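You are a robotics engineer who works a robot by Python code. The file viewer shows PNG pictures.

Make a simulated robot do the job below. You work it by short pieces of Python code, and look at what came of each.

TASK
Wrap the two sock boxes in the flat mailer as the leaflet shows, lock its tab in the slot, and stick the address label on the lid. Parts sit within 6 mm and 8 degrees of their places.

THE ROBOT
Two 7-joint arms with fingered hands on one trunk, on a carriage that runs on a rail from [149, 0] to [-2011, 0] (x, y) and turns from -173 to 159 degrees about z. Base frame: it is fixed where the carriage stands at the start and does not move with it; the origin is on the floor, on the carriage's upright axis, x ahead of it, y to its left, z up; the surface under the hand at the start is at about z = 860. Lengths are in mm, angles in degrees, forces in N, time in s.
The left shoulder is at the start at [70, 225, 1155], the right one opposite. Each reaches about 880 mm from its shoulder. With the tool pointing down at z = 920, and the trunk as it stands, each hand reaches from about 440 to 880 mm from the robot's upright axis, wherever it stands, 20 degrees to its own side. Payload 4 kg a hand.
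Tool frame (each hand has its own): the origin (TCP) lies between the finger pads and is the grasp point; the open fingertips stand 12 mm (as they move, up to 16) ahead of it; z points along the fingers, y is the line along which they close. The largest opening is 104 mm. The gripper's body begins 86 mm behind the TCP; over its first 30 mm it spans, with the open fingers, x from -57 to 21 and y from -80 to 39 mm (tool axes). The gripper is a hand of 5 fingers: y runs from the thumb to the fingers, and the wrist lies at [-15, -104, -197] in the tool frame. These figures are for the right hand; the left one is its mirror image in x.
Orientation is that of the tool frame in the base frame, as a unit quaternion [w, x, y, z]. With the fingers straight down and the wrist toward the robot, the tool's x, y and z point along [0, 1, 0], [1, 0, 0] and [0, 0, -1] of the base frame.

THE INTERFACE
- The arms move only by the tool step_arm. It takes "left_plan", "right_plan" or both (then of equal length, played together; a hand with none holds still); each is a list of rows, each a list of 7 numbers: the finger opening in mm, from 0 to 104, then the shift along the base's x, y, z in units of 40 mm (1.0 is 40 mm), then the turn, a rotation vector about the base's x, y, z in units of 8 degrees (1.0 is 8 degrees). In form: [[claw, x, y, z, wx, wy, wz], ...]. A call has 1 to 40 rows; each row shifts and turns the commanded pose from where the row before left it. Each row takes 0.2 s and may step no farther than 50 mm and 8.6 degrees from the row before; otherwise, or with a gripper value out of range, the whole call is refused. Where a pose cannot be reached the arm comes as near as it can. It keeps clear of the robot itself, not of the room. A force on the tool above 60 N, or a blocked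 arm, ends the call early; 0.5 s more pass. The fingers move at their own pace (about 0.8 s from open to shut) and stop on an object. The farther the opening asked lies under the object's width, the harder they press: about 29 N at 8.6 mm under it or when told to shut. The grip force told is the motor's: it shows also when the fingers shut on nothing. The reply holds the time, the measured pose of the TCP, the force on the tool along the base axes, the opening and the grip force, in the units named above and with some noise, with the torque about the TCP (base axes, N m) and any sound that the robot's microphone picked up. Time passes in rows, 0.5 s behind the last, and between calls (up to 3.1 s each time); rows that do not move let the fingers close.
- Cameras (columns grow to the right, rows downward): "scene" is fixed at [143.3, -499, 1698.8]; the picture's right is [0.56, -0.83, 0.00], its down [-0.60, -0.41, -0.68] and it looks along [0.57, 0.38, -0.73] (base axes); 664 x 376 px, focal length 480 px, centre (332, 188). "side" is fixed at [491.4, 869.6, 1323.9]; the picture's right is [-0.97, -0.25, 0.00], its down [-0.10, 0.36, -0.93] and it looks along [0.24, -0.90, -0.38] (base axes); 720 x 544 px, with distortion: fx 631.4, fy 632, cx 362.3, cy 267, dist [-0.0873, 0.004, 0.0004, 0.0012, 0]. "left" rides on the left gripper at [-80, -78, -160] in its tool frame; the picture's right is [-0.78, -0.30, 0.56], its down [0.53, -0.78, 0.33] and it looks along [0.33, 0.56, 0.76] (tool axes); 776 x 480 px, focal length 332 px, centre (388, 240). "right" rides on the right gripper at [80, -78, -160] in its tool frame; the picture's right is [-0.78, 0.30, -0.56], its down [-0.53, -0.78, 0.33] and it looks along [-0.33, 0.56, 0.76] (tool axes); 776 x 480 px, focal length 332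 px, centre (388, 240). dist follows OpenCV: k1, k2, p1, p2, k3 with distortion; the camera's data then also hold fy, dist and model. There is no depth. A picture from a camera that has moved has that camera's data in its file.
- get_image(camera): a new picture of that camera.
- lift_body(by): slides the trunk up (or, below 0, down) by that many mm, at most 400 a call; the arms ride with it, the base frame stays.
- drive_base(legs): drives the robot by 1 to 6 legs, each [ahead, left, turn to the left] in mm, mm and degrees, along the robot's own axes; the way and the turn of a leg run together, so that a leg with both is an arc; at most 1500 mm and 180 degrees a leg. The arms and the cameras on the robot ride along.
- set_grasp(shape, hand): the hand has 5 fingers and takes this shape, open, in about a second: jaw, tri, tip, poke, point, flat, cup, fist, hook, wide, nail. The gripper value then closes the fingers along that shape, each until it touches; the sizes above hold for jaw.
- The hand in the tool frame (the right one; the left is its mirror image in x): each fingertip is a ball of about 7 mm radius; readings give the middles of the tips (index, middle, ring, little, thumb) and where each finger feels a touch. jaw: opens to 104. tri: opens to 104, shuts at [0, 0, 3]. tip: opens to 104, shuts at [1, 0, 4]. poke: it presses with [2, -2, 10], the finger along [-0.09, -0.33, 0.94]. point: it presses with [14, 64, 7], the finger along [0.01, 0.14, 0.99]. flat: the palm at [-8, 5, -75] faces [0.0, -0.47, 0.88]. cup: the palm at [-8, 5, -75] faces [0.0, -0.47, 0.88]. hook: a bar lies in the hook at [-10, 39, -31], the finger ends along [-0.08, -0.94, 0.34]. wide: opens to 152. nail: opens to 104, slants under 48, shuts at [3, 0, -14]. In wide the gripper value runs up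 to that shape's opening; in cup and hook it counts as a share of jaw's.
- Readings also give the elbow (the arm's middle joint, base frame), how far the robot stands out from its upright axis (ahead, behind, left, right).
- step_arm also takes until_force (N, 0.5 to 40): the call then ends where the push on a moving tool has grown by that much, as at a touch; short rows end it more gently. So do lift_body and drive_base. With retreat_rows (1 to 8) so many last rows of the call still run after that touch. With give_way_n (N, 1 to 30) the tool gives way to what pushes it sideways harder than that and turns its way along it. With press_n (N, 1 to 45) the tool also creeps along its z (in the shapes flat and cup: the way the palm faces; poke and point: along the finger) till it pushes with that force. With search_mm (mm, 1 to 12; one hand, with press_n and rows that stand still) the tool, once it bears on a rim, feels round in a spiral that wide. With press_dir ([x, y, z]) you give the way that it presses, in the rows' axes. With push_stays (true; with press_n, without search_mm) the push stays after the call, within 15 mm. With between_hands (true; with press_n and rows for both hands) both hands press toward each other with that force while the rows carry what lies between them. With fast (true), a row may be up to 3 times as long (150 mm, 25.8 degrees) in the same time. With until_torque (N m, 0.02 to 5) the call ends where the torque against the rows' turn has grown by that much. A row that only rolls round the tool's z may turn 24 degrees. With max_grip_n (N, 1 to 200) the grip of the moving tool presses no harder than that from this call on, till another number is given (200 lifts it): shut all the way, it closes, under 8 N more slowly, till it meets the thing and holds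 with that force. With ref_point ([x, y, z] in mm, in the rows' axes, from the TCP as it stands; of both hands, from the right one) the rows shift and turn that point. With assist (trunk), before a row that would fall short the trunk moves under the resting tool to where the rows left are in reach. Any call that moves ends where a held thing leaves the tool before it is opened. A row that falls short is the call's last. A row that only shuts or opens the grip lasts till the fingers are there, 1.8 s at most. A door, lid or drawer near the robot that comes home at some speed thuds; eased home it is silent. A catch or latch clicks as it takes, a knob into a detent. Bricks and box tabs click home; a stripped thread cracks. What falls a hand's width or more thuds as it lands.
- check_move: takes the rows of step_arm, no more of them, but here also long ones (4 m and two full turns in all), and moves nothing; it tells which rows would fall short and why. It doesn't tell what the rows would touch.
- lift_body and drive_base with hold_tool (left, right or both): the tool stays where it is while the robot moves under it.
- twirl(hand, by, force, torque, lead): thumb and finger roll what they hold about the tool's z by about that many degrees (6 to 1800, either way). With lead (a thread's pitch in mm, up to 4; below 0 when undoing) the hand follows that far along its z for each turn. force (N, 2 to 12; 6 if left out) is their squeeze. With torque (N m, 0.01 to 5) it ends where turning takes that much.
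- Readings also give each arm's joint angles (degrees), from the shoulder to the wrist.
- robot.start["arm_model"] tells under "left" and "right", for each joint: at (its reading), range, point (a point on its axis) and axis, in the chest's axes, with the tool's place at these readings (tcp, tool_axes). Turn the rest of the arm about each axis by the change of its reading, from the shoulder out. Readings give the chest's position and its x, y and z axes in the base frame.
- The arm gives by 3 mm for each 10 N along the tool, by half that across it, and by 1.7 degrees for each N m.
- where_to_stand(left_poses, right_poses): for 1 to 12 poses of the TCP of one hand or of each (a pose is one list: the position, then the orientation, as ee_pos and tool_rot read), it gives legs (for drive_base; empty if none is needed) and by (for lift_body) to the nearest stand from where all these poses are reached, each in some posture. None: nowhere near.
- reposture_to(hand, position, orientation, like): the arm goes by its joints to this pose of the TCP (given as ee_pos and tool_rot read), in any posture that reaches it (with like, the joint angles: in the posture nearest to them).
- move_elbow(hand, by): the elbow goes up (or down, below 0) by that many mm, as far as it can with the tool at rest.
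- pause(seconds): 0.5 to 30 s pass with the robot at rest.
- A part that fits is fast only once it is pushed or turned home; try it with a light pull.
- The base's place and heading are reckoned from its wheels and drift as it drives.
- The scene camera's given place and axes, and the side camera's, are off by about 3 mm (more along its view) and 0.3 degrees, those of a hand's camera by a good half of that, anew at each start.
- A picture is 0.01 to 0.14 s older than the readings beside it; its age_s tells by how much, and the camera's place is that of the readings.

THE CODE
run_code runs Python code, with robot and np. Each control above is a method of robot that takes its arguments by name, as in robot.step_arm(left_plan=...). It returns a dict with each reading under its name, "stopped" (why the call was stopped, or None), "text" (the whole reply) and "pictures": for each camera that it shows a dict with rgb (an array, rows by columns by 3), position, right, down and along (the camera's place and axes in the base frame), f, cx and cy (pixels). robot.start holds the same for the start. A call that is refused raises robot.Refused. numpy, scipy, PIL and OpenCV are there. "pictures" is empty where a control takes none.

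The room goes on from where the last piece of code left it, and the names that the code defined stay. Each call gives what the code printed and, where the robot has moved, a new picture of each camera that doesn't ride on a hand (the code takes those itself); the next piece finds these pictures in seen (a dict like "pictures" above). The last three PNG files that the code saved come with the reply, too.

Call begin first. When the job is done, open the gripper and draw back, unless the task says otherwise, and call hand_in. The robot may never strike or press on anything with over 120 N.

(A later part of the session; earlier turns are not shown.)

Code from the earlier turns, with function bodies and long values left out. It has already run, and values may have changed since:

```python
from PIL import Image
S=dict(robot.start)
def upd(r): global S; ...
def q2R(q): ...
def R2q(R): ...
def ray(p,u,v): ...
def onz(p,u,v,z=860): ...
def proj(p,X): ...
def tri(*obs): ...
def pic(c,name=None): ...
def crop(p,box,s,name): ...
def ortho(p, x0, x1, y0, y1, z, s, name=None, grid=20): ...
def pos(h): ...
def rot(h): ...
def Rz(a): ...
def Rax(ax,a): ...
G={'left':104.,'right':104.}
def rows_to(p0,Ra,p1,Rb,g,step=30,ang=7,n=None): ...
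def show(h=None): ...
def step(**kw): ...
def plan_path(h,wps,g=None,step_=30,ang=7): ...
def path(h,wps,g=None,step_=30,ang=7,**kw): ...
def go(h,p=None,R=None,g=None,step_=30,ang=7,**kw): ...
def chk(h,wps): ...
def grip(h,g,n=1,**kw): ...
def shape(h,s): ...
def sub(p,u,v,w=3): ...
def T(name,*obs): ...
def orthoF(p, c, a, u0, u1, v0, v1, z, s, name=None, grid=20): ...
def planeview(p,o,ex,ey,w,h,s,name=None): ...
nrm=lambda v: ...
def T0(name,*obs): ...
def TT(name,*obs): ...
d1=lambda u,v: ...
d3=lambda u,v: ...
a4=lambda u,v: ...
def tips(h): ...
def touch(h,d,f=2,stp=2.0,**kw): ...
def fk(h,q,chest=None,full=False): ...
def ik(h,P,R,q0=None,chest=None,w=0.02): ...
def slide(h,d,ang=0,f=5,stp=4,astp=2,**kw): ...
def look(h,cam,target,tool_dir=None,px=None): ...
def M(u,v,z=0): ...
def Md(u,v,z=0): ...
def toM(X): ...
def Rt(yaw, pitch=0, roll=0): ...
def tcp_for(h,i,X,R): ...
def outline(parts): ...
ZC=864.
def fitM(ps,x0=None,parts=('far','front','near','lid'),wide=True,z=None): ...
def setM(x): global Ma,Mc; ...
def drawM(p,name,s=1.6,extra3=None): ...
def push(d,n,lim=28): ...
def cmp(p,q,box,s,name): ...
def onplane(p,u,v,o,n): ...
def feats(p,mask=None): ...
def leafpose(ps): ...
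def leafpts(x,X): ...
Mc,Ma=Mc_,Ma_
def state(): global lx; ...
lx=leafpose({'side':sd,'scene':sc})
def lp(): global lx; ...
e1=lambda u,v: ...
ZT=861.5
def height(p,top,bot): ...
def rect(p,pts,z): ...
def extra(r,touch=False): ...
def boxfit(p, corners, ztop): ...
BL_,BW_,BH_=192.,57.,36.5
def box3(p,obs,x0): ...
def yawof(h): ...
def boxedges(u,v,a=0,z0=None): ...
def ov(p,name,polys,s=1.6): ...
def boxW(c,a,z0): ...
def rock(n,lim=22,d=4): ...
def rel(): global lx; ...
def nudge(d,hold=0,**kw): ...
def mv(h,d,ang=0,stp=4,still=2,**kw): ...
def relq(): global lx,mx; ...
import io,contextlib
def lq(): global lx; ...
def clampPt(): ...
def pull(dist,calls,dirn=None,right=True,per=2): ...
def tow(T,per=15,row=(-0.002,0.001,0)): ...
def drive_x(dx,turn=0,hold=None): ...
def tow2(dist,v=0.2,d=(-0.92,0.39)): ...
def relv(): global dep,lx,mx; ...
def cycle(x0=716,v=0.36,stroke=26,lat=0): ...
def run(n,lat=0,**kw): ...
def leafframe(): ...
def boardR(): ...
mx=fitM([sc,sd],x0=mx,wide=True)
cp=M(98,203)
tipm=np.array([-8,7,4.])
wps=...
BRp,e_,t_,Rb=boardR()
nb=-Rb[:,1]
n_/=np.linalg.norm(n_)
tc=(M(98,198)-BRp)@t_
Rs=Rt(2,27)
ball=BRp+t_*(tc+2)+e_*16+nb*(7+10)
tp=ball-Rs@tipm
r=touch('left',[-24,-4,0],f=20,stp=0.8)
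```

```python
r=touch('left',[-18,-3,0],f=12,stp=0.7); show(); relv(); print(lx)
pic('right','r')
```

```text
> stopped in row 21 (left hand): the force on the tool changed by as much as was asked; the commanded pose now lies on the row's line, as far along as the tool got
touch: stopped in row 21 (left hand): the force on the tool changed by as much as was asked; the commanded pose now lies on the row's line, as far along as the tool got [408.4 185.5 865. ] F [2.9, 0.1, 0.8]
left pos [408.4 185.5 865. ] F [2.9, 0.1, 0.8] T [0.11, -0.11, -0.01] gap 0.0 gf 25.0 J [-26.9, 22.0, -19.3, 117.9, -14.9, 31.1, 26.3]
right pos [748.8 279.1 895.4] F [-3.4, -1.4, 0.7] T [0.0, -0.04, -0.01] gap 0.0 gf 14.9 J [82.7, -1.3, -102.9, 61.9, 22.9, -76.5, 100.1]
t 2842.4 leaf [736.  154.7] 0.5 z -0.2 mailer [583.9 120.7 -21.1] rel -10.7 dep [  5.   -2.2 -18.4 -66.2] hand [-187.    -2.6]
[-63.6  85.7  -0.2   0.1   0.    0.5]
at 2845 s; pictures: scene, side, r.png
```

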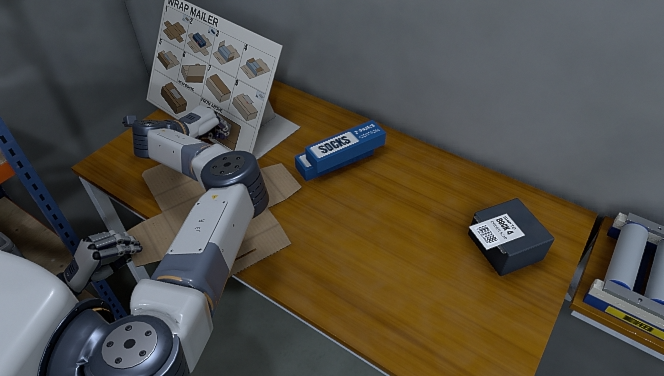

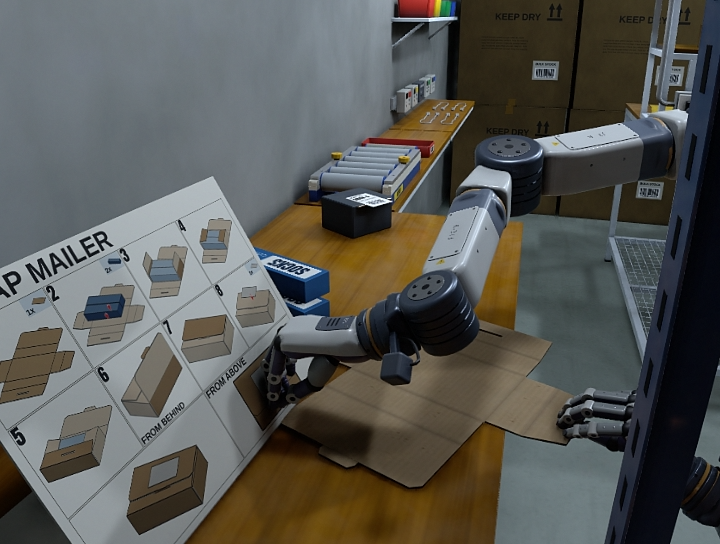

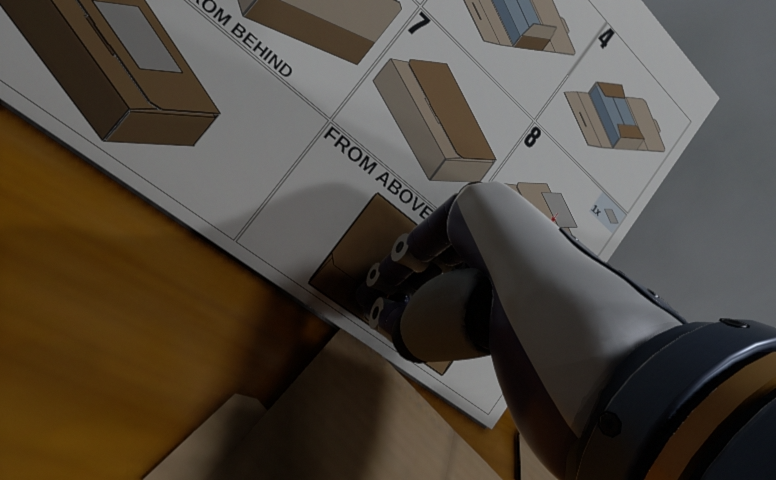

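```python
grip('left',25,3); setM(mx)
go('left',M(-168,-8,864.5),Rt(-12,76),step_=8); grip('left',0,2,max_grip_n=200); show('left'); relv()
for i in range(12):
    with contextlib.redirect_stdout(io.StringIO()): mv('left',[-2.4,-0.6,0],stp=0.6,still=3)
    print(pos('left'),S['left_mean force'],S['right_wrist_force'],end=' | '); relv()
    if dep[0]<-4 or S['left_mean force'][0]>30: break
pic('right','r')
```

```text
left pos [423.7 175.  866.2] F [2.8, -0.4, 1.5] T [0.14, -0.13, -0.04] gap 0.0 gf 28.9 J [-28.8, 12.5, -19.4, 118.0, -16.9, 27.6, 19.5]
t 2851.2 leaf [738.6 154. ] 0.8 z -0.2 mailer [588.6 121.9 -20.3] rel -11.2 dep [  5.3  -2.1 -17.4 -66.4] hand [-173.1   -7.4]
[422.1 173.6 866.2] [4.26, 1.62, 1.85] [-1.8, 0.5, 0.6] | t 2855.1 leaf [738.2 153.9] 0.8 z -0.2 mailer [588.4 122.  -20.3] rel -11.2 dep [  5.4  -1.9 -17.3 -66.3] hand [-173.9   -9.2]
[420.8 174.1 864.4] [5.42, 1.53, 1.88] [-3.8, 0.3, 1.7] | t 2859.0 leaf [737.5 153.8] 0.7 z -0.2 mailer [587.4 122.2 -20.4] rel -11.1 dep [  5.4  -1.9 -17.4 -66.2] hand [-174.3   -9.3]
[419.1 173.9 865.1] [6.61, 1.78, 1.25] [-5.2, -1.6, 1.2] | t 2862.9 leaf [736.7 153.2] 0.7 z -0.1 mailer [586.6 122.  -20.4] rel -11.2 dep [  5.3  -2.  -17.5 -66.3] hand [-175.1   -9.8]
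[417.1 172.9 865.2] [7.82, 2.5, 1.56] [-5.9, -1.6, 2.1] | t 2866.9 leaf [735.9 153. ] 0.6 z -0.3 mailer [585.8 122.  -20.5] rel -11.1 dep [  5.4  -1.9 -17.4 -66.2] hand [-175.9  -11.4]
[413.  171.9 864.7] [8.5, 2.42, 1.24] [-5.8, -1.4, 2.0] | t 2871.0 leaf [734.8 152.9] 0.6 z -0.2 mailer [584.9 121.7 -20.5] rel -11.2 dep [  5.6  -1.8 -17.2 -66.1] hand [-178.6  -13.3]
[411.4 170.8 865.6] [8.89, 2.4, 1.31] [-6.9, -1.7, 2.9] | t 2874.9 leaf [734.8 152.8] 0.6 z -0.3 mailer [583.7 121.3 -20.8] rel -10.9 dep [  5.3  -2.  -17.9 -66.1] hand [-178.6  -15. ]
[410.3 170.7 865.2] [8.86, 2.4, 1.2] [-6.8, -1.9, 2.4] | t 2878.9 leaf [734.8 152.8] 0.6 z -0.3 mailer [582.5 120.4 -21.1] rel -10.6 dep [  5.1  -2.1 -18.5 -66.1] hand [-178.8  -15.1]
[406.2 170.  865.8] [9.77, 2.55, 1.0] [-9.1, -1.5, 3.8] | t 2882.8 leaf [733.8 152.8] 0.5 z -0.2 mailer [582.1 120.9 -21. ] rel -10.7 dep [  5.2  -2.  -18.2 -66.1] hand [-181.8  -17.3]
[404.6 169.9 864.7] [9.24, 2.29, 1.28] [-8.1, -2.2, 3.2] | t 2886.7 leaf [733.8 152.8] 0.5 z -0.3 mailer [582.1 120.9 -21. ] rel -10.7 dep [  5.3  -2.  -18.1 -66. ] hand [-183.3  -18. ]
[401.3 172.2 865.6] [10.04, 2.4, 1.12] [-7.6, -2.0, 3.4] | t 2890.6 leaf [733.6 152.7] 0.5 z -0.2 mailer [581.7 121.3 -21.2] rel -10.6 dep [  5.3  -1.9 -18.3 -65.9] hand [-186.6  -17.6]
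[399.5 169.  865.5] [9.07, 2.62, 0.63] [-8.4, -1.7, 3.1] | t 2894.5 leaf [733.7 152.7] 0.5 z -0.3 mailer [581.  120.6 -21.4] rel -10.4 dep [  5.2  -2.  -18.7 -65.8] hand [-186.6  -21.1]
[397.4 168.3 865.2] [8.94, 2.54, 0.04] [-8.1, -2.4, 1.9] | t 2898.4 leaf [733.7 152.7] 0.5 z -0.3 mailer [580.7 120.3 -21.4] rel -10.3 dep [  5.1  -2.1 -18.9 -65.9] hand [-188.2  -22.2]
at 2901 s; pictures: scene, side, r.png
```

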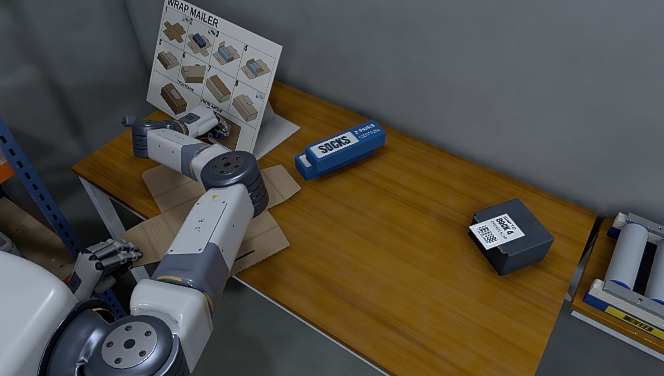

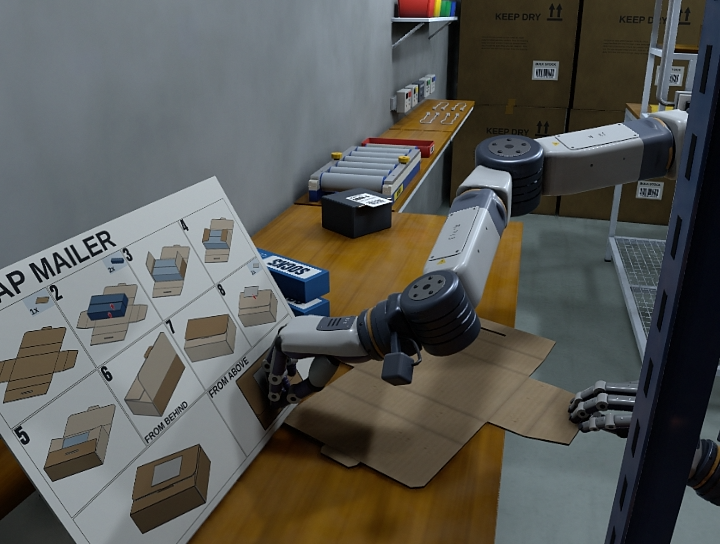

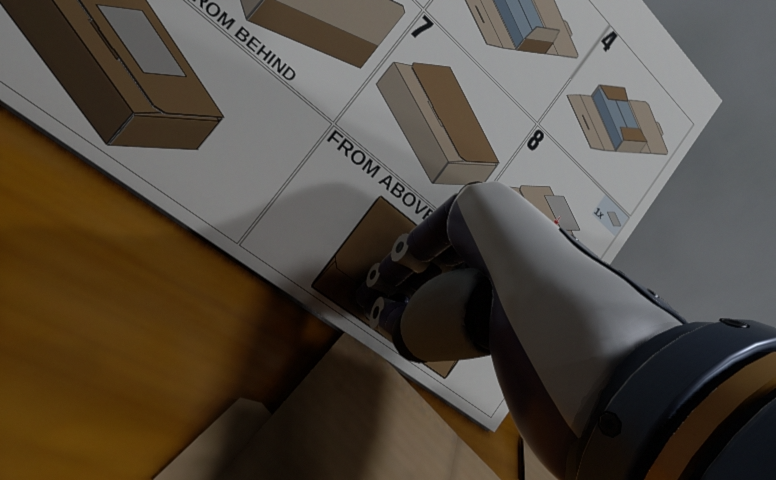

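```python
mv('left',[5,1,0],stp=2,still=1)
grip('left',25,3); relv(); setM(mx)
go('left',M(-172,0,864.5),Rt(-15,76),step_=8); grip('left',0,2,max_grip_n=25)
go('right',pos('right')+[-40,0,25],step_=10); relv()
for i in range(10):
    rows=[[G['left'],-0.006,-0.001,0,0,0,0] if c%3==0 else [G['left'],0,0,0,0,0,0] for c in range(30)]
    upd(robot.step_arm(left_plan=rows)); print(S['left_wrist_force'],end=' ')
    BR,ra=relv()
    if BR[1]>175 or dep[0]<-4: break
```

```text
[397.9 169.5 865. ] [8.94, 2.54, 0.04] [0.08, -0.1, -0.03]
t 2905.3 leaf [737.7 151.9] 0.7 z -0.2 mailer [583.1 118.9 -21.7] rel -9.8 dep [  4.9  -2.1 -19.8 -65.7] hand [-191.1  -21.3]
t 2913.7 leaf [739.2 157.1] 1.6 z -0.2 mailer [586.6 121.5 -20.7] rel -10.0 dep [  5.9  -1.2 -18.5 -64.8] hand [-173.    -0.9]
[0.6, -0.7, 3.4] t 2923.4 leaf [739.2 169.9] 4.6 z 1.4 mailer [590.1 127.  -19. ] rel -8.6 dep [ 11.2   4.5 -15.1 -58.3] hand [-175.6   -2.2]
[0.9, 0.6, 2.4] t 2932.7 leaf [731.9 182. ] 4.6 z 1.4 mailer [590.5 132.6 -17.1] rel -10.6 dep [ 13.4   6.2 -10.2 -57.8] hand [-175.7   -1.9]
at 2933 s; pictures: scene, side
```

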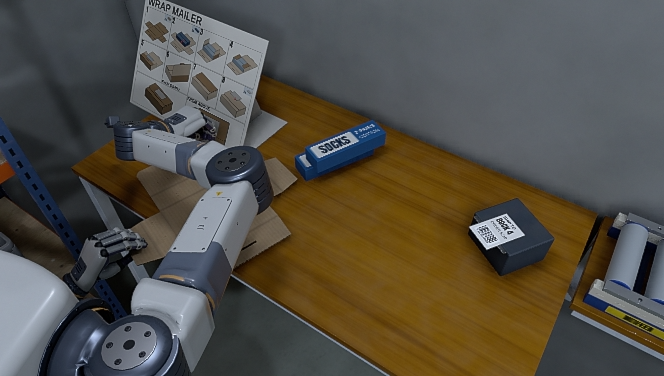

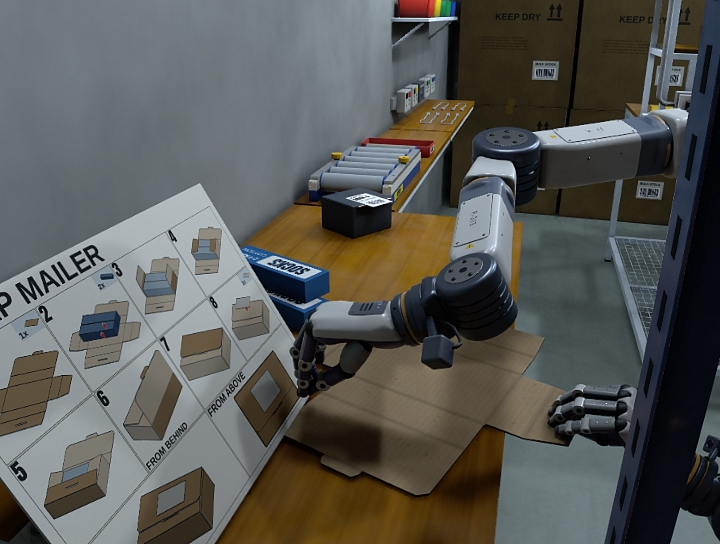

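```python
def stop_at(toff=0,yaw=2,pitch=27,h=16):
    global BRp,e_,t_,n_
    relv(); setM(mx); BRp,e_,t_,Rb=boardR(); nb=-Rb[:,1]
    n_=np.array([t_[1],-t_[0],0]); n_/=np.linalg.norm(n_)
    tc=(M(99,203)-BRp)@t_
    Rs=Rt(yaw,pitch)
    ball=BRp+t_*(tc+toff)+e_*h+nb*(7+9); tp=ball-Rs@tipm
    go('right',tp,Rs,step_=25)
    touch('right',n_*24,f=1.5,stp=2.5)
stop_at(toff=8,yaw=5)
r=touch('left',[-14,-3,0],f=12,stp=1.5); relv()
rows=[[G['left'],-30/10/40,-9/10/40,60/10/40,0,0,0]]*10
r=step(left_plan=rows); show(); relv(); print(lx)
pic('right','r')
```

```text
t 2932.7 leaf [730.4 184.6] 4.4 z 1.1 mailer [590.2 133.6 -16.8] rel -11.0 dep [ 13.5   6.2  -9.5 -58. ] hand [-175.1   -2.1]
   > stopped in row 7 (right hand): the force on the tool changed by as much as was asked; the commanded pose now lies on the row's line, as far along as the tool got
touch: stopped in row 7 (right hand): the force on the tool changed by as much as was asked; the commanded pose now lies on the row's line, as far along as the tool got [732.1 313.5 891.7] F [0.1, -0.4, -0.1]
touch: None [410.2 179.5 864.9] F [9.6, 3.2, 0.6]
t 2942.6 leaf [722.6 186.4] 3.6 z -0.2 mailer [581.4 134.4 -16.3] rel -12.4 dep [  9.4   1.8 -11.7 -63.2] hand [-177.    -4.9]
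left pos [376.1 168.4 924.6] F [-0.5, 0.0, -0.2] T [0.06, -0.01, 0.01] gap 0.1 gf 25.2 J [-36.3, 20.1, -18.8, 132.5, -15.9, 22.7, 21.4]
right pos [731.  315.  890.9] F [-0.5, -0.4, -0.1] T [0.0, 0.02, -0.01] gap 0.0 gf 15.1 J [77.1, -5.2, -94.3, 57.8, 15.3, -76.3, 93.9]
t 2947.3 leaf [728.6 182.7] 4.2 z -0.2 mailer [566.1 152.9 -12.4] rel -15.7 dep [-23.4 -31.8 -39.6 -98.6] hand [-188.9  -25.5]
[-71.1 113.8  -0.2   0.    0.    4.2]
at 2947 s; pictures: scene, side, r.png
```

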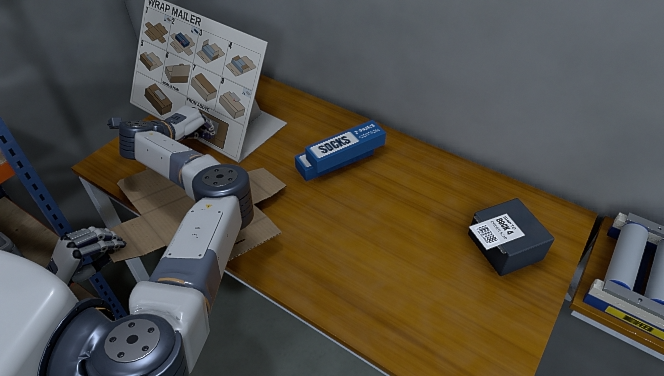

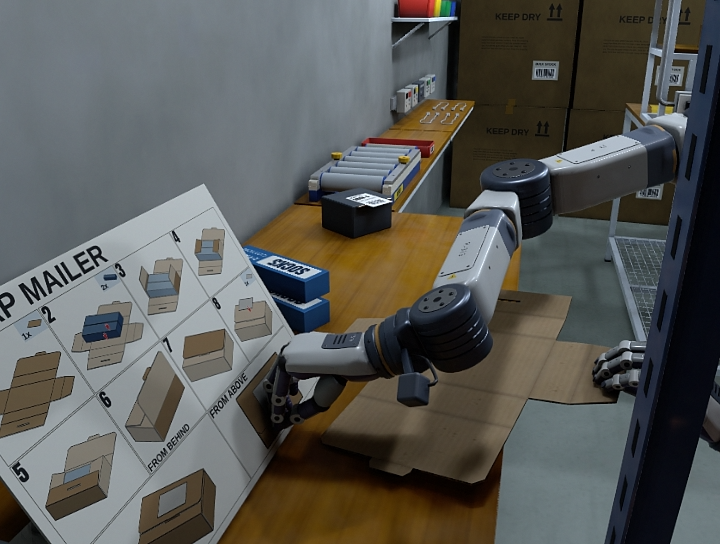

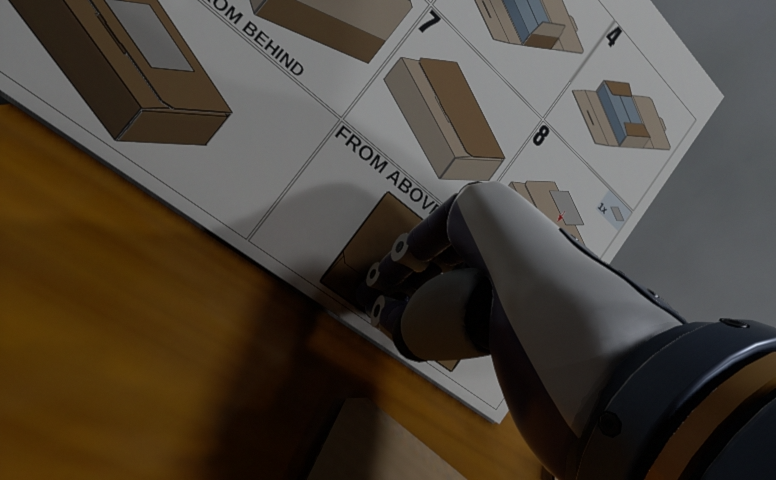

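```python
go('right',pos('right')+[-25,0,70],step_=12)
mv('left',[10,-5,-59.5],stp=5)
path('right',[(np.array([660,130,1010.]),Rt(25,15)),(np.array([640,-60,1030.]),Rt(40,0))],g=60)
sc=pic('scene'); sd=pic('side'); mx=fitM([sc,sd],x0=[562,120,-15.],wide=True); relv(); setM(mx); show()
drawM(sd,'d',1.5)
```

```text
[385.5 164.9 866.8] [-0.18, 0.62, 1.5] [0.15, -0.1, 0.02]
t 2955.4 leaf [728.6 182.7] 4.2 z -0.1 mailer [559.4 124.6 -14.4] rel -13.7 dep [-23.1 -31.  -42.2 -96.8] hand [-178.5   -4.2]
left pos [385.5 164.8 866.6] F [-0.6, -0.1, 1.1] T [0.13, -0.1, 0.04] gap 0.1 gf 24.9 J [-34.0, 16.4, -19.4, 120.7, -16.6, 31.3, 19.7]
right pos [ 639.2  -59.3 1031.3] F [-0.1, -0.1, -0.6] T [0.0, 0.01, -0.02] gap 58.6 gf 0.1 J [89.5, 67.8, -75.0, 118.5, 77.3, -71.1, 32.4]
at 2955 s; pictures: scene, side, d.png
```

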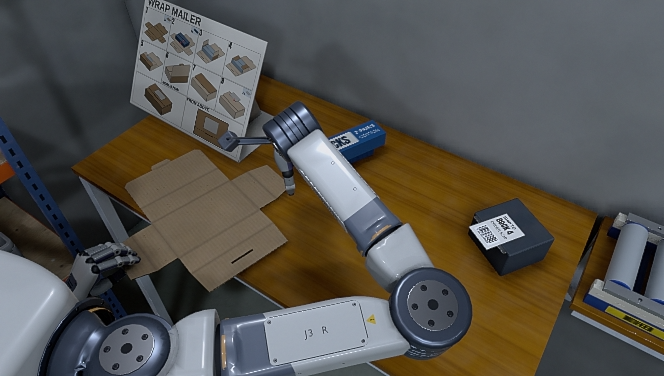

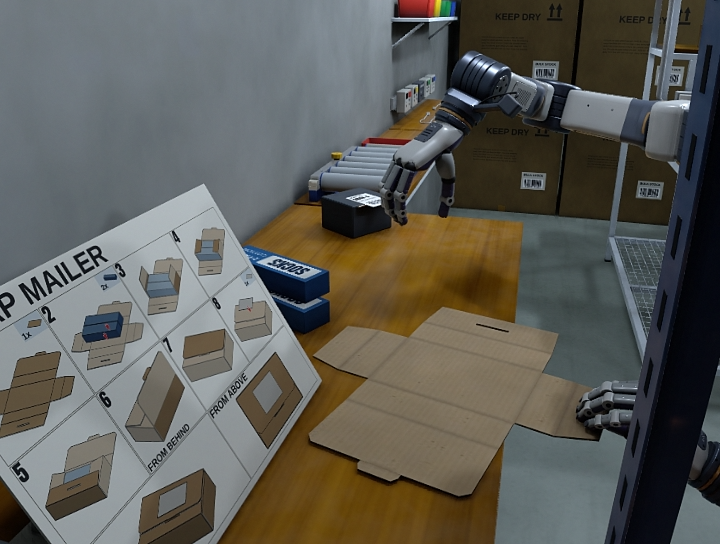

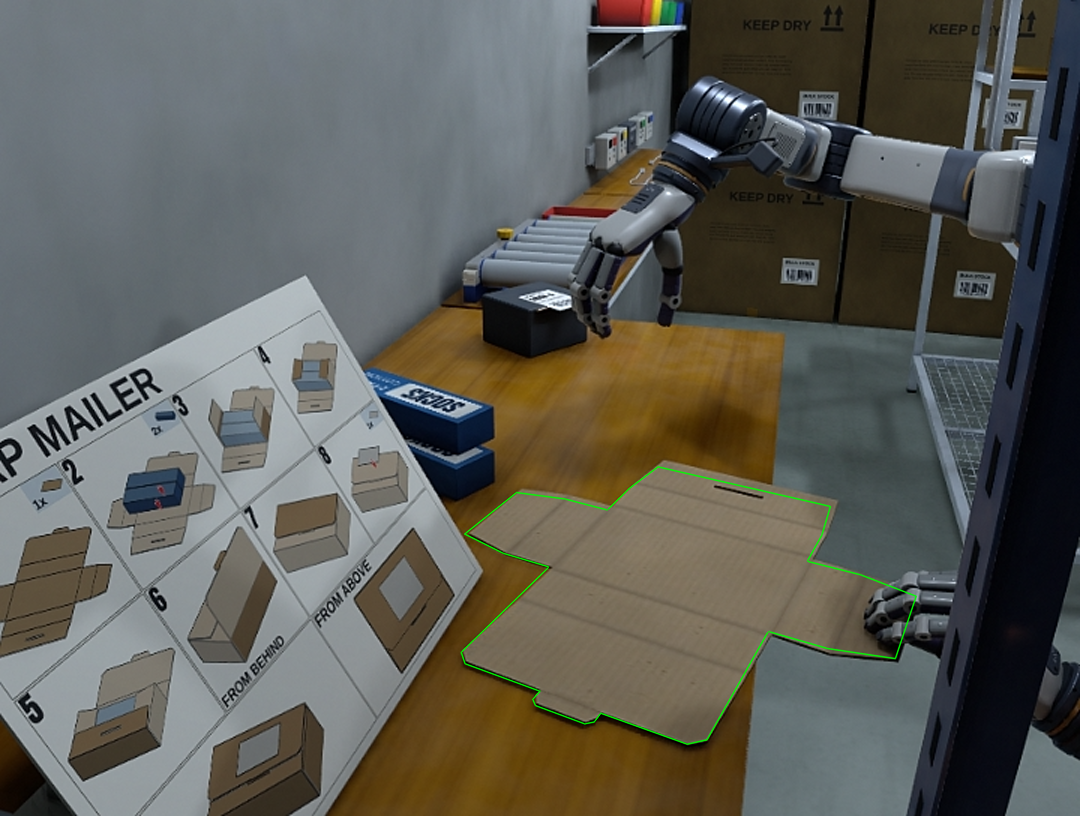

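```python
r=drive_x(30,hold='both')
go('right',np.array([830,-40,1010.]),Rt(62),g=88)
pr=pic('right','r0')
def fitbox(ps,c,a,z0):
    # fit top face outline on the blue mask
    P=[];N=[]
    for s in np.linspace(-0.9,0.9,25):
        P+= [[s*BL_/2,BW_/2],[s*BL_/2,-BW_/2]]
    for s in np.linspace(-0.8,0.8,10):
        P+= [[BL_/2,s*BW_/2],[-BL_/2,s*BW_/2]]
    return None
sc=pic('scene'); crop(sc,(280,100,410,200),7,'c')
```

```text
None [89.0, 4.5, 20.0] [-129.7, 256.2, 887.7] [470.8, -433.6, 1155.6]
at 2959 s; pictures: scene, side, r0.png, c.png
```

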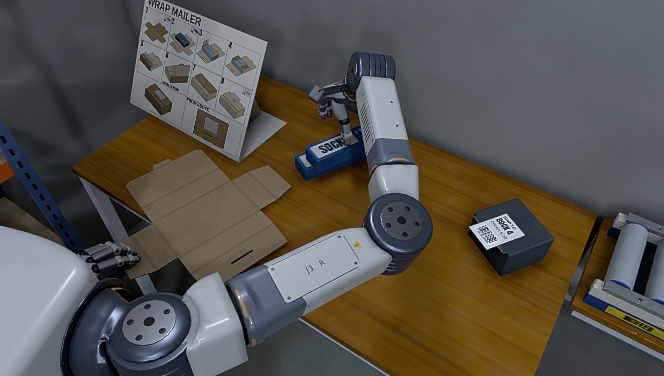

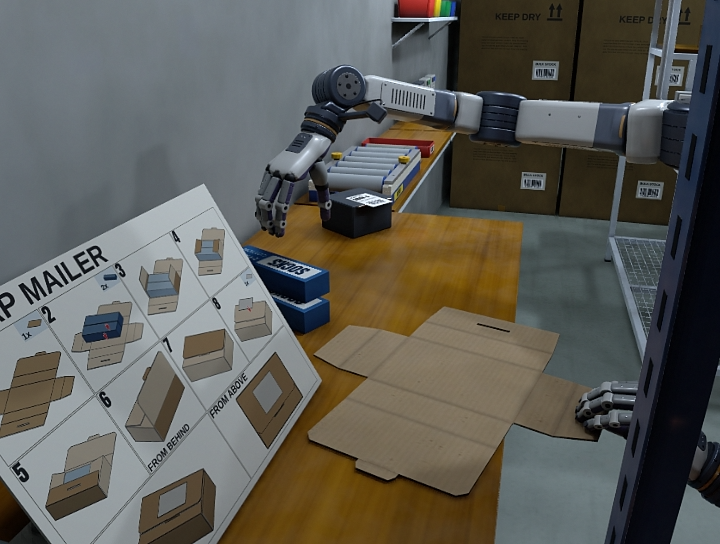

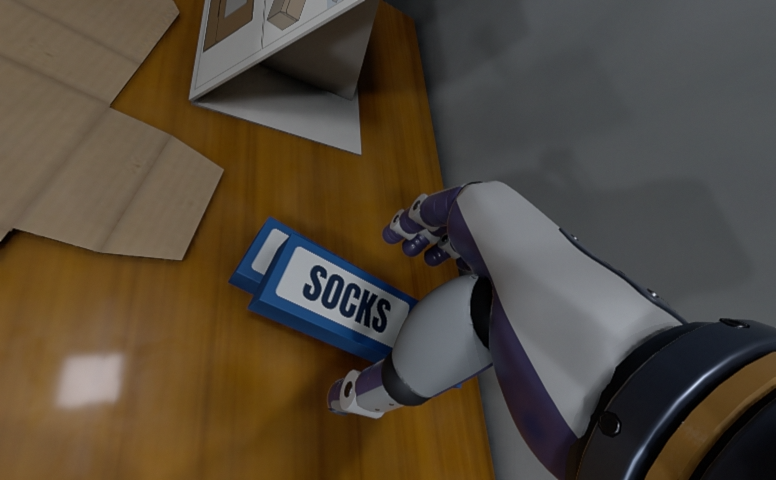

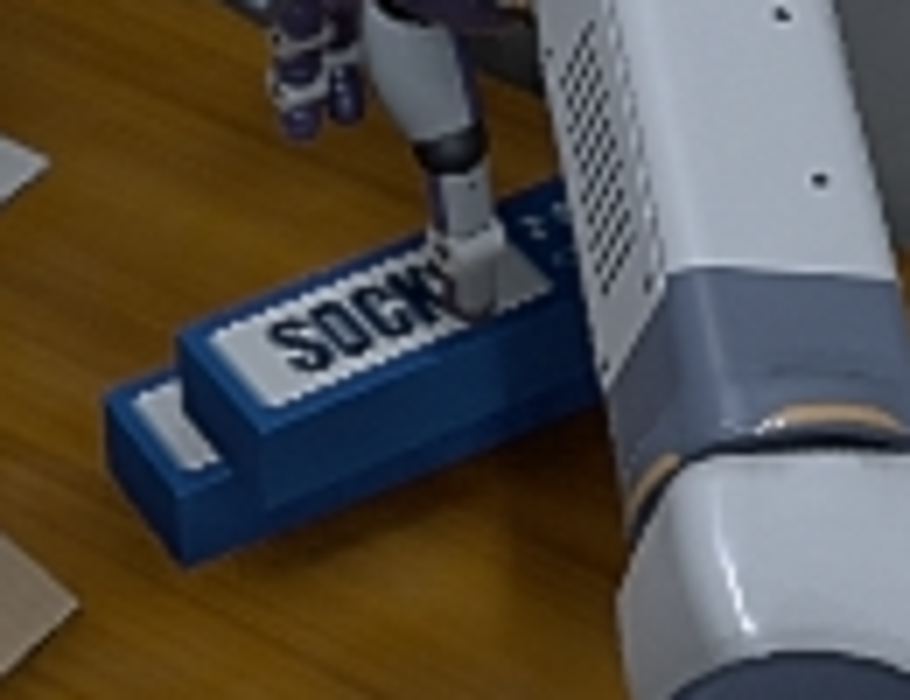

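```python
def boxfrom(p,c1,c2,c3,zt):
    # c1: near-left top corner, c2: near-right top corner, c3: a point further along the left top edge
    A=onz(p,*c1,zt);B=onz(p,*c2,zt);C=onz(p,*c3,zt); d=(C-A)/np.linalg.norm(C-A)
    print('width',np.linalg.norm(A-B))
    return (A+B)/2+d*BL_/2, np.degrees(np.arctan2(d[1],d[0]))
cT,aT=boxfrom(pr,(293,233),(252,300),(417,300),ZT+2*BH_)
cU,aU=boxfrom(pr,(269,217),(230,280),(293,230),ZT+BH_)
print(cT,aT,cU,aU)
ov(pr,'r',boxW(cT,aT,ZT+BH_)+boxW(cU,aU,ZT),s=2)
Image.open('r.png').crop((350,350,1100,850)).save('r.png')
chk('right',[(np.r_[cT[:2],960],Rt(aT+90)),(np.r_[cT[:2],917],Rt(aT+90)),(np.r_[cU[:2],880],Rt(aT+90))])
```

```text
width 59.62654040097515
width 64.07376380197789
[880.5 -35.  934.5] -24.116511546541854 [872.1  -9.8 898. ] -23.995860131723617
every row is in reach
right fingertips at the last pose, as now bent (base frame): [[887.0, 39.0, 876.0], [903.0, 33.0, 876.0], [918.0, 26.0, 880.0], [931.0, 20.0, 896.0], [851.0, -57.0, 877.0]]
at 2959 s; pictures: scene, side, r.png
```

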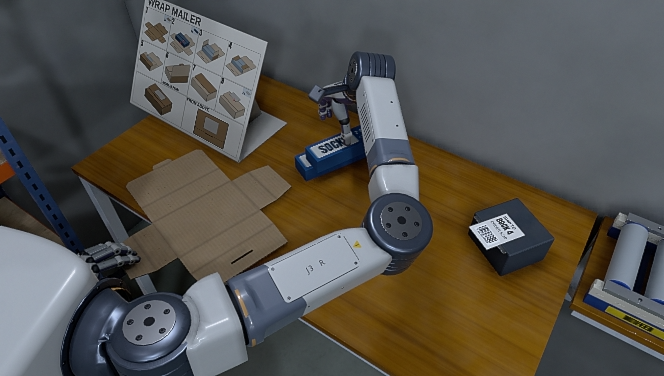

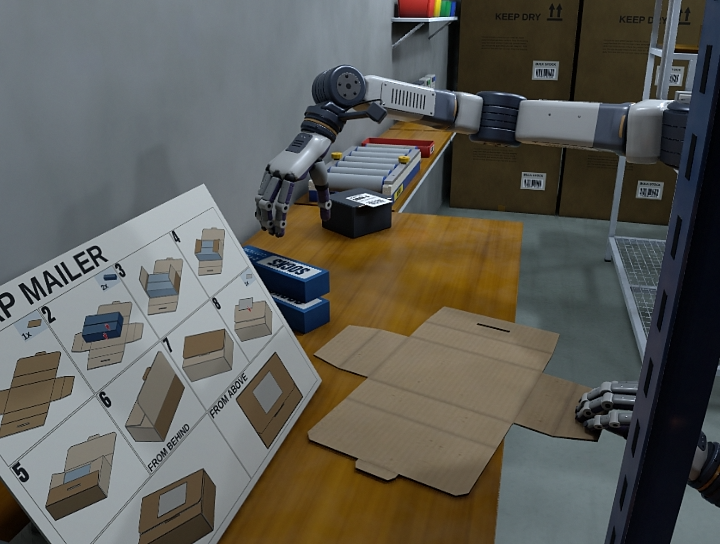

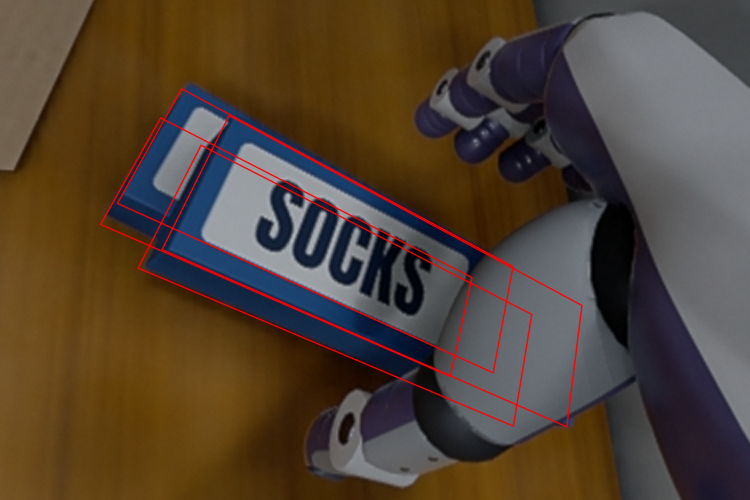

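```python
Rg=Rt(aT+90)
path('right',[(np.r_[cT[:2],965],Rg)],g=90); go('right',np.r_[cT[:2],917],Rg,step_=10); show('right')
grip('right',30,3,max_grip_n=25); show('right')
go('right',pos('right')+[0,0,25],step_=8)
Rg=Rt(Ma+90)
path('right',[(np.array([720,-10,945.]),Rt(70)),(M(0,29,925),Rg)],step_=20,ang=4)
go('right',M(0,29,895),Rg,step_=10)
pr=pic('right'); mh=fitM([pr],x0=mx,wide=False); print(mh,mx); show('right')
drawM(pr,'r0',1.5); ov(pr,'r',boxW(pos('right'),yawof('right')-90,pos('right')[2]-19),s=1.5)
```

```text
right pos [882.  -35.4 917.7] F [0.2, 0.1, 0.5] T [0.01, 0.0, 0.0] gap 90.3 gf 0.0 J [79.8, 38.0, -72.8, 48.9, 100.6, -63.9, -41.6]
right pos [881.7 -35.1 917.4] F [0.5, -0.3, 0.0] T [-0.01, 0.0, -0.03] gap 46.1 gf 25.1 J [79.8, 37.9, -72.8, 48.9, 100.5, -63.9, -41.6]
[559.2 124.1 -15.6] [559.4 124.6 -14.4]
right pos [565.7 152.5 894.1] F [0.6, 0.3, -1.0] T [-0.01, 0.05, -0.03] gap 44.1 gf 24.8 J [74.4, 37.6, -83.2, 112.9, 64.2, -56.9, 22.3]
at 2970 s; pictures: scene, side, r0.png, r.png
```

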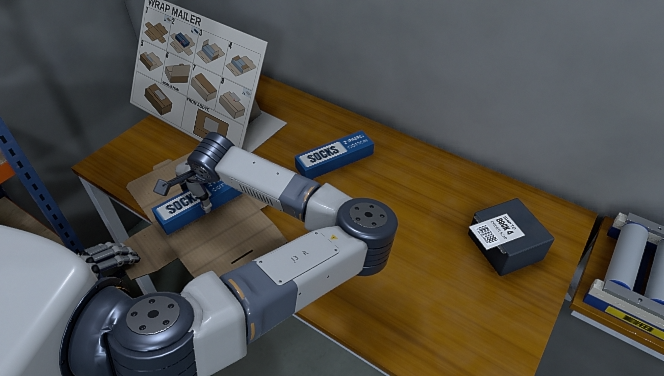

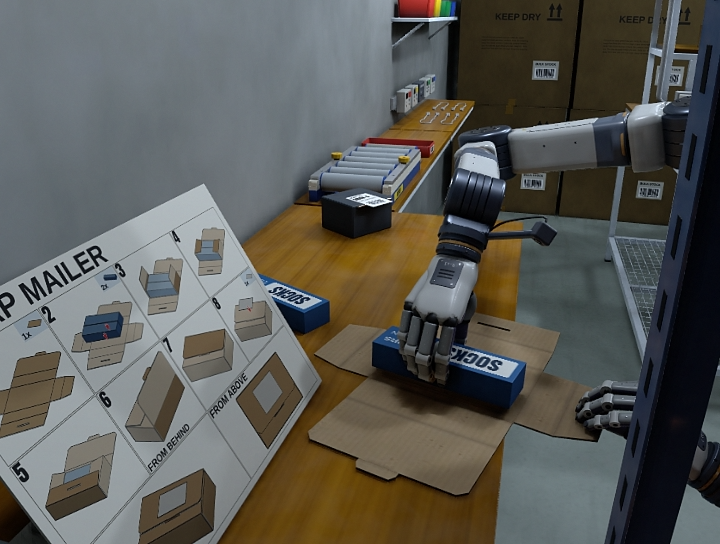

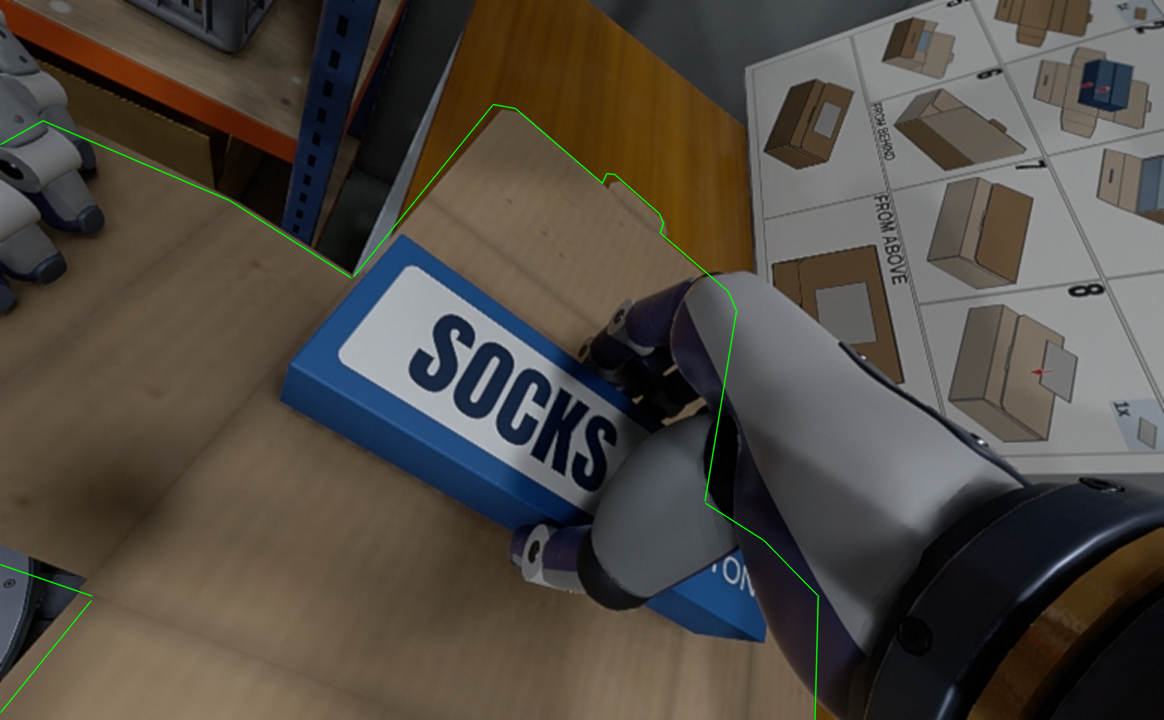

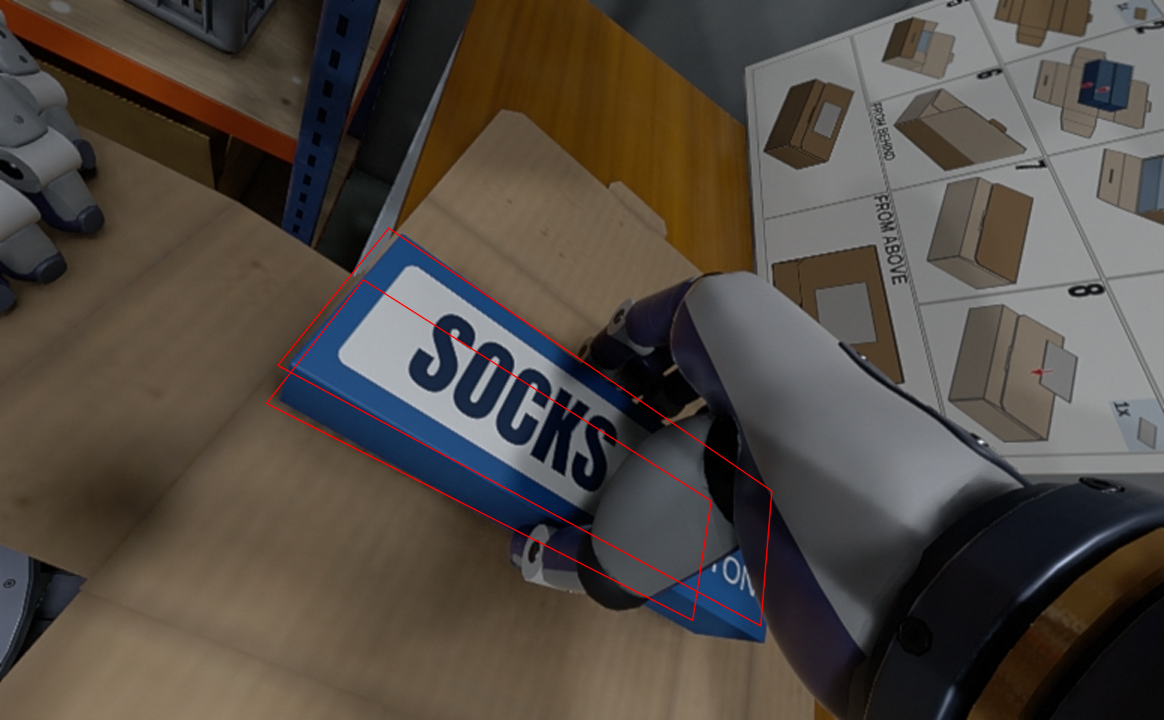

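```python
A=onz(pr,353/1.5,274/1.5,ZC); B=onz(pr,86/1.5,581/1.5,ZC); print(A,B,np.linalg.norm(A-B),toM(A),toM(B))
Lc=onz(pr,503/1.5,110/1.5,ZC); print(toM(Lc))
zt=pos('right')[2]+17.5
for uv in [(403,235),(293,367),(765,641),(580,359)]: print(toM(onz(pr,uv[0]/1.5,uv[1]/1.5,zt)))
sd=pic('side')
for uv in [(374,341),(389,326),(526,362),(512,382)]: print('side',toM(onz(sd,uv[0],uv[1],zt)))
```

```text
[475.9 210.9 864. ] [442.7  94.1 864. ] 121.43455253381593 [-102.4   62.9  864. ] [-105.5  -58.5  864. ]
[-95.8 205.9 864. ]
[-92.4  57.7 911.6]
[-93.7   1.3 911.6]
[ 98.4  -3.9 911.6]
[-17.2  57.2 911.6]
side [100.3  40.9 911.6]
side [102.4  -8.  911.6]
side [-95.5  -3.5 911.6]
side [-93.5  50.9 911.6]
at 2970 s; pictures: none, as the robot has not moved
```

```python
go('right',pos('right')+(M(-4.5,2.5)-M(0,0)),step_=5)
touch('right',[0,0,-18],f=1.3,stp=1)
grip('right',78,3); go('right',pos('right')+[0,0,70],step_=12)
pr=pic('right','r0')
path('right',[(np.array([720,0,970.]),Rt(70)),(np.r_[cU[:2]-[30,15],965],Rt(aU+90))],g=90)
pr=pic('right'); ov(pr,'r',boxW(cU,aU,ZT),s=1.5)
```

```text
> stopped in row 13 (right hand): the force on the tool changed by as much as was asked; the commanded pose now lies on the row's line, as far along as the tool got
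touch: stopped in row 13 (right hand): the force on the tool changed by as much as was asked; the commanded pose now lies on the row's line, as far along as the tool got [563.5 156.4 885.7] F [0.1, 0.7, 0.1]
at 2980 s; pictures: scene, side, r0.png, r.png
```

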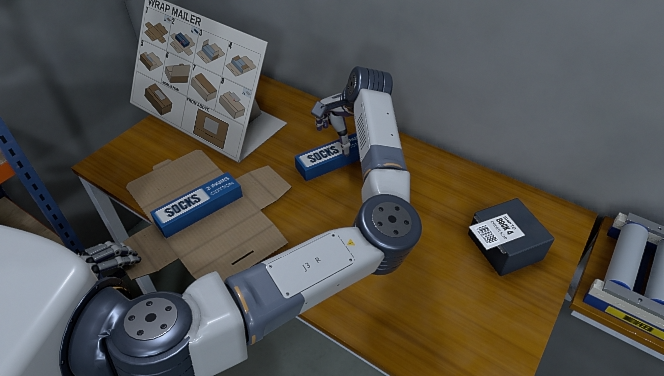

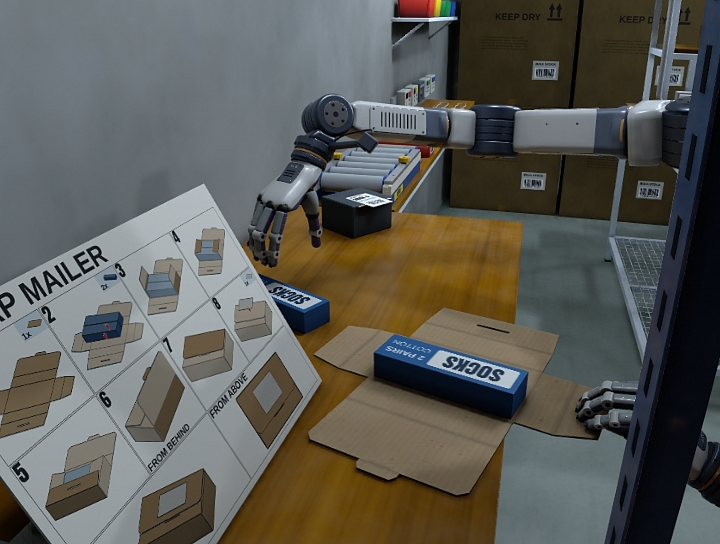

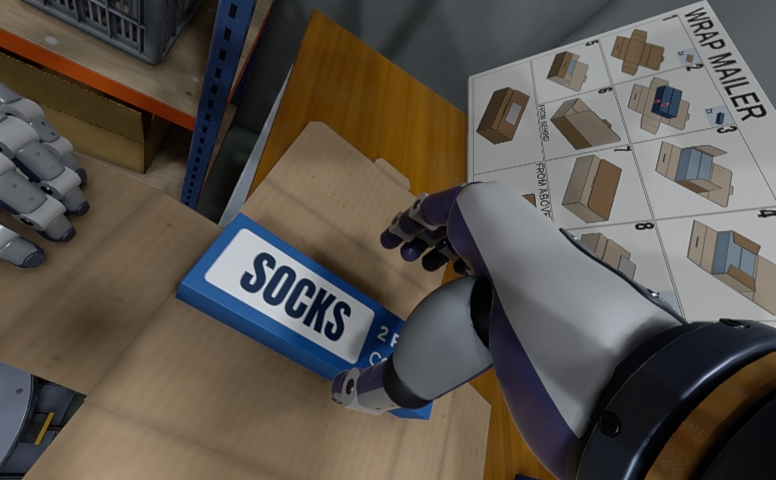

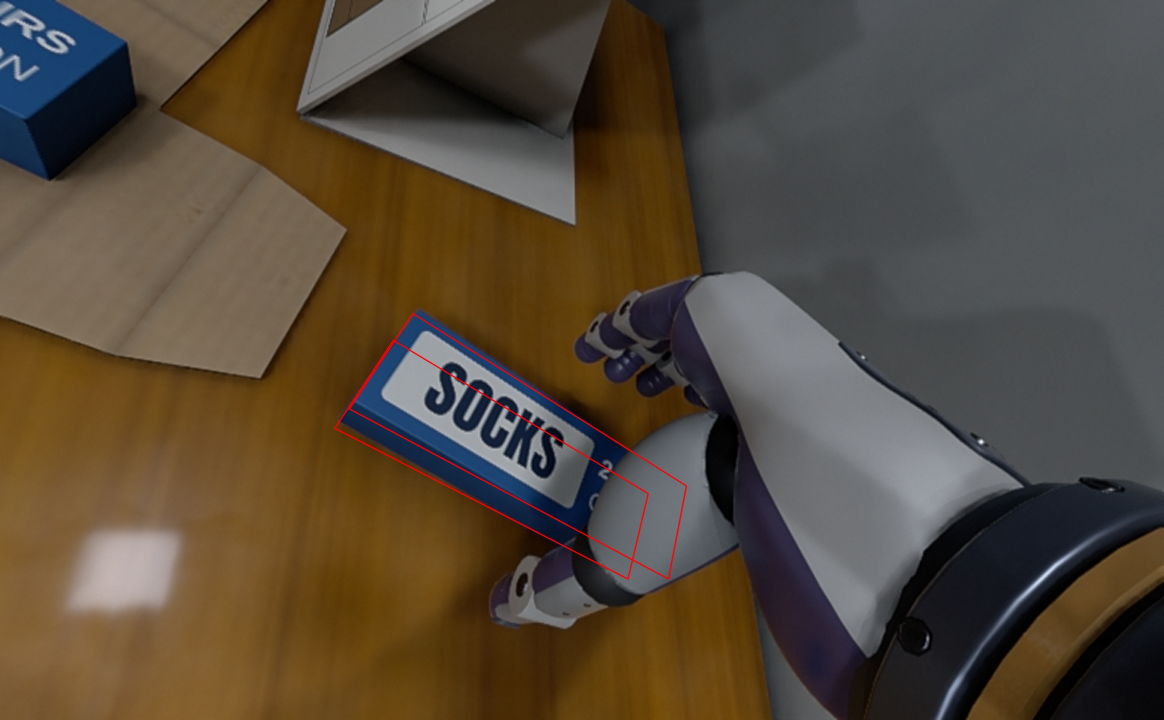

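```python
cU2=cU+np.array([0.6,1.4,0]); Rg=Rt(aU+89.5)
go('right',np.r_[cU2[:2],925],Rg); go('right',np.r_[cU2[:2],880],Rg,step_=10)
grip('right',30,3,max_grip_n=25); show('right')
go('right',pos('right')+[0,0,25],step_=8)
Rg=Rt(Ma+90)
path('right',[(np.array([740,-30,930.]),Rt(70)),(M(-2,-70,930),Rg)],step_=20,ang=4)
go('right',M(-2,-62,897),Rg,step_=10)
pr=pic('right'); show('right')
ov(pr,'r',boxW(pos('right'),yawof('right')-90,pos('right')[2]-18.5)+boxW(M(-2.5,29),Ma-1.2,ZC),s=1.5)
```

```text
right pos [872.3  -9.4 880.1] F [-0.6, 0.9, 0.4] T [0.01, 0.03, 0.02] gap 45.7 gf 25.0 J [73.9, 35.9, -70.3, 50.5, 96.1, -59.1, -39.2]
right pos [541.9  63.8 897.5] F [0.4, 1.0, -1.3] T [-0.01, 0.0, 0.0] gap 44.9 gf 24.9 J [69.6, 52.9, -79.7, 126.3, 65.3, -57.0, 19.1]
at 2991 s; pictures: scene, side, r.png
```

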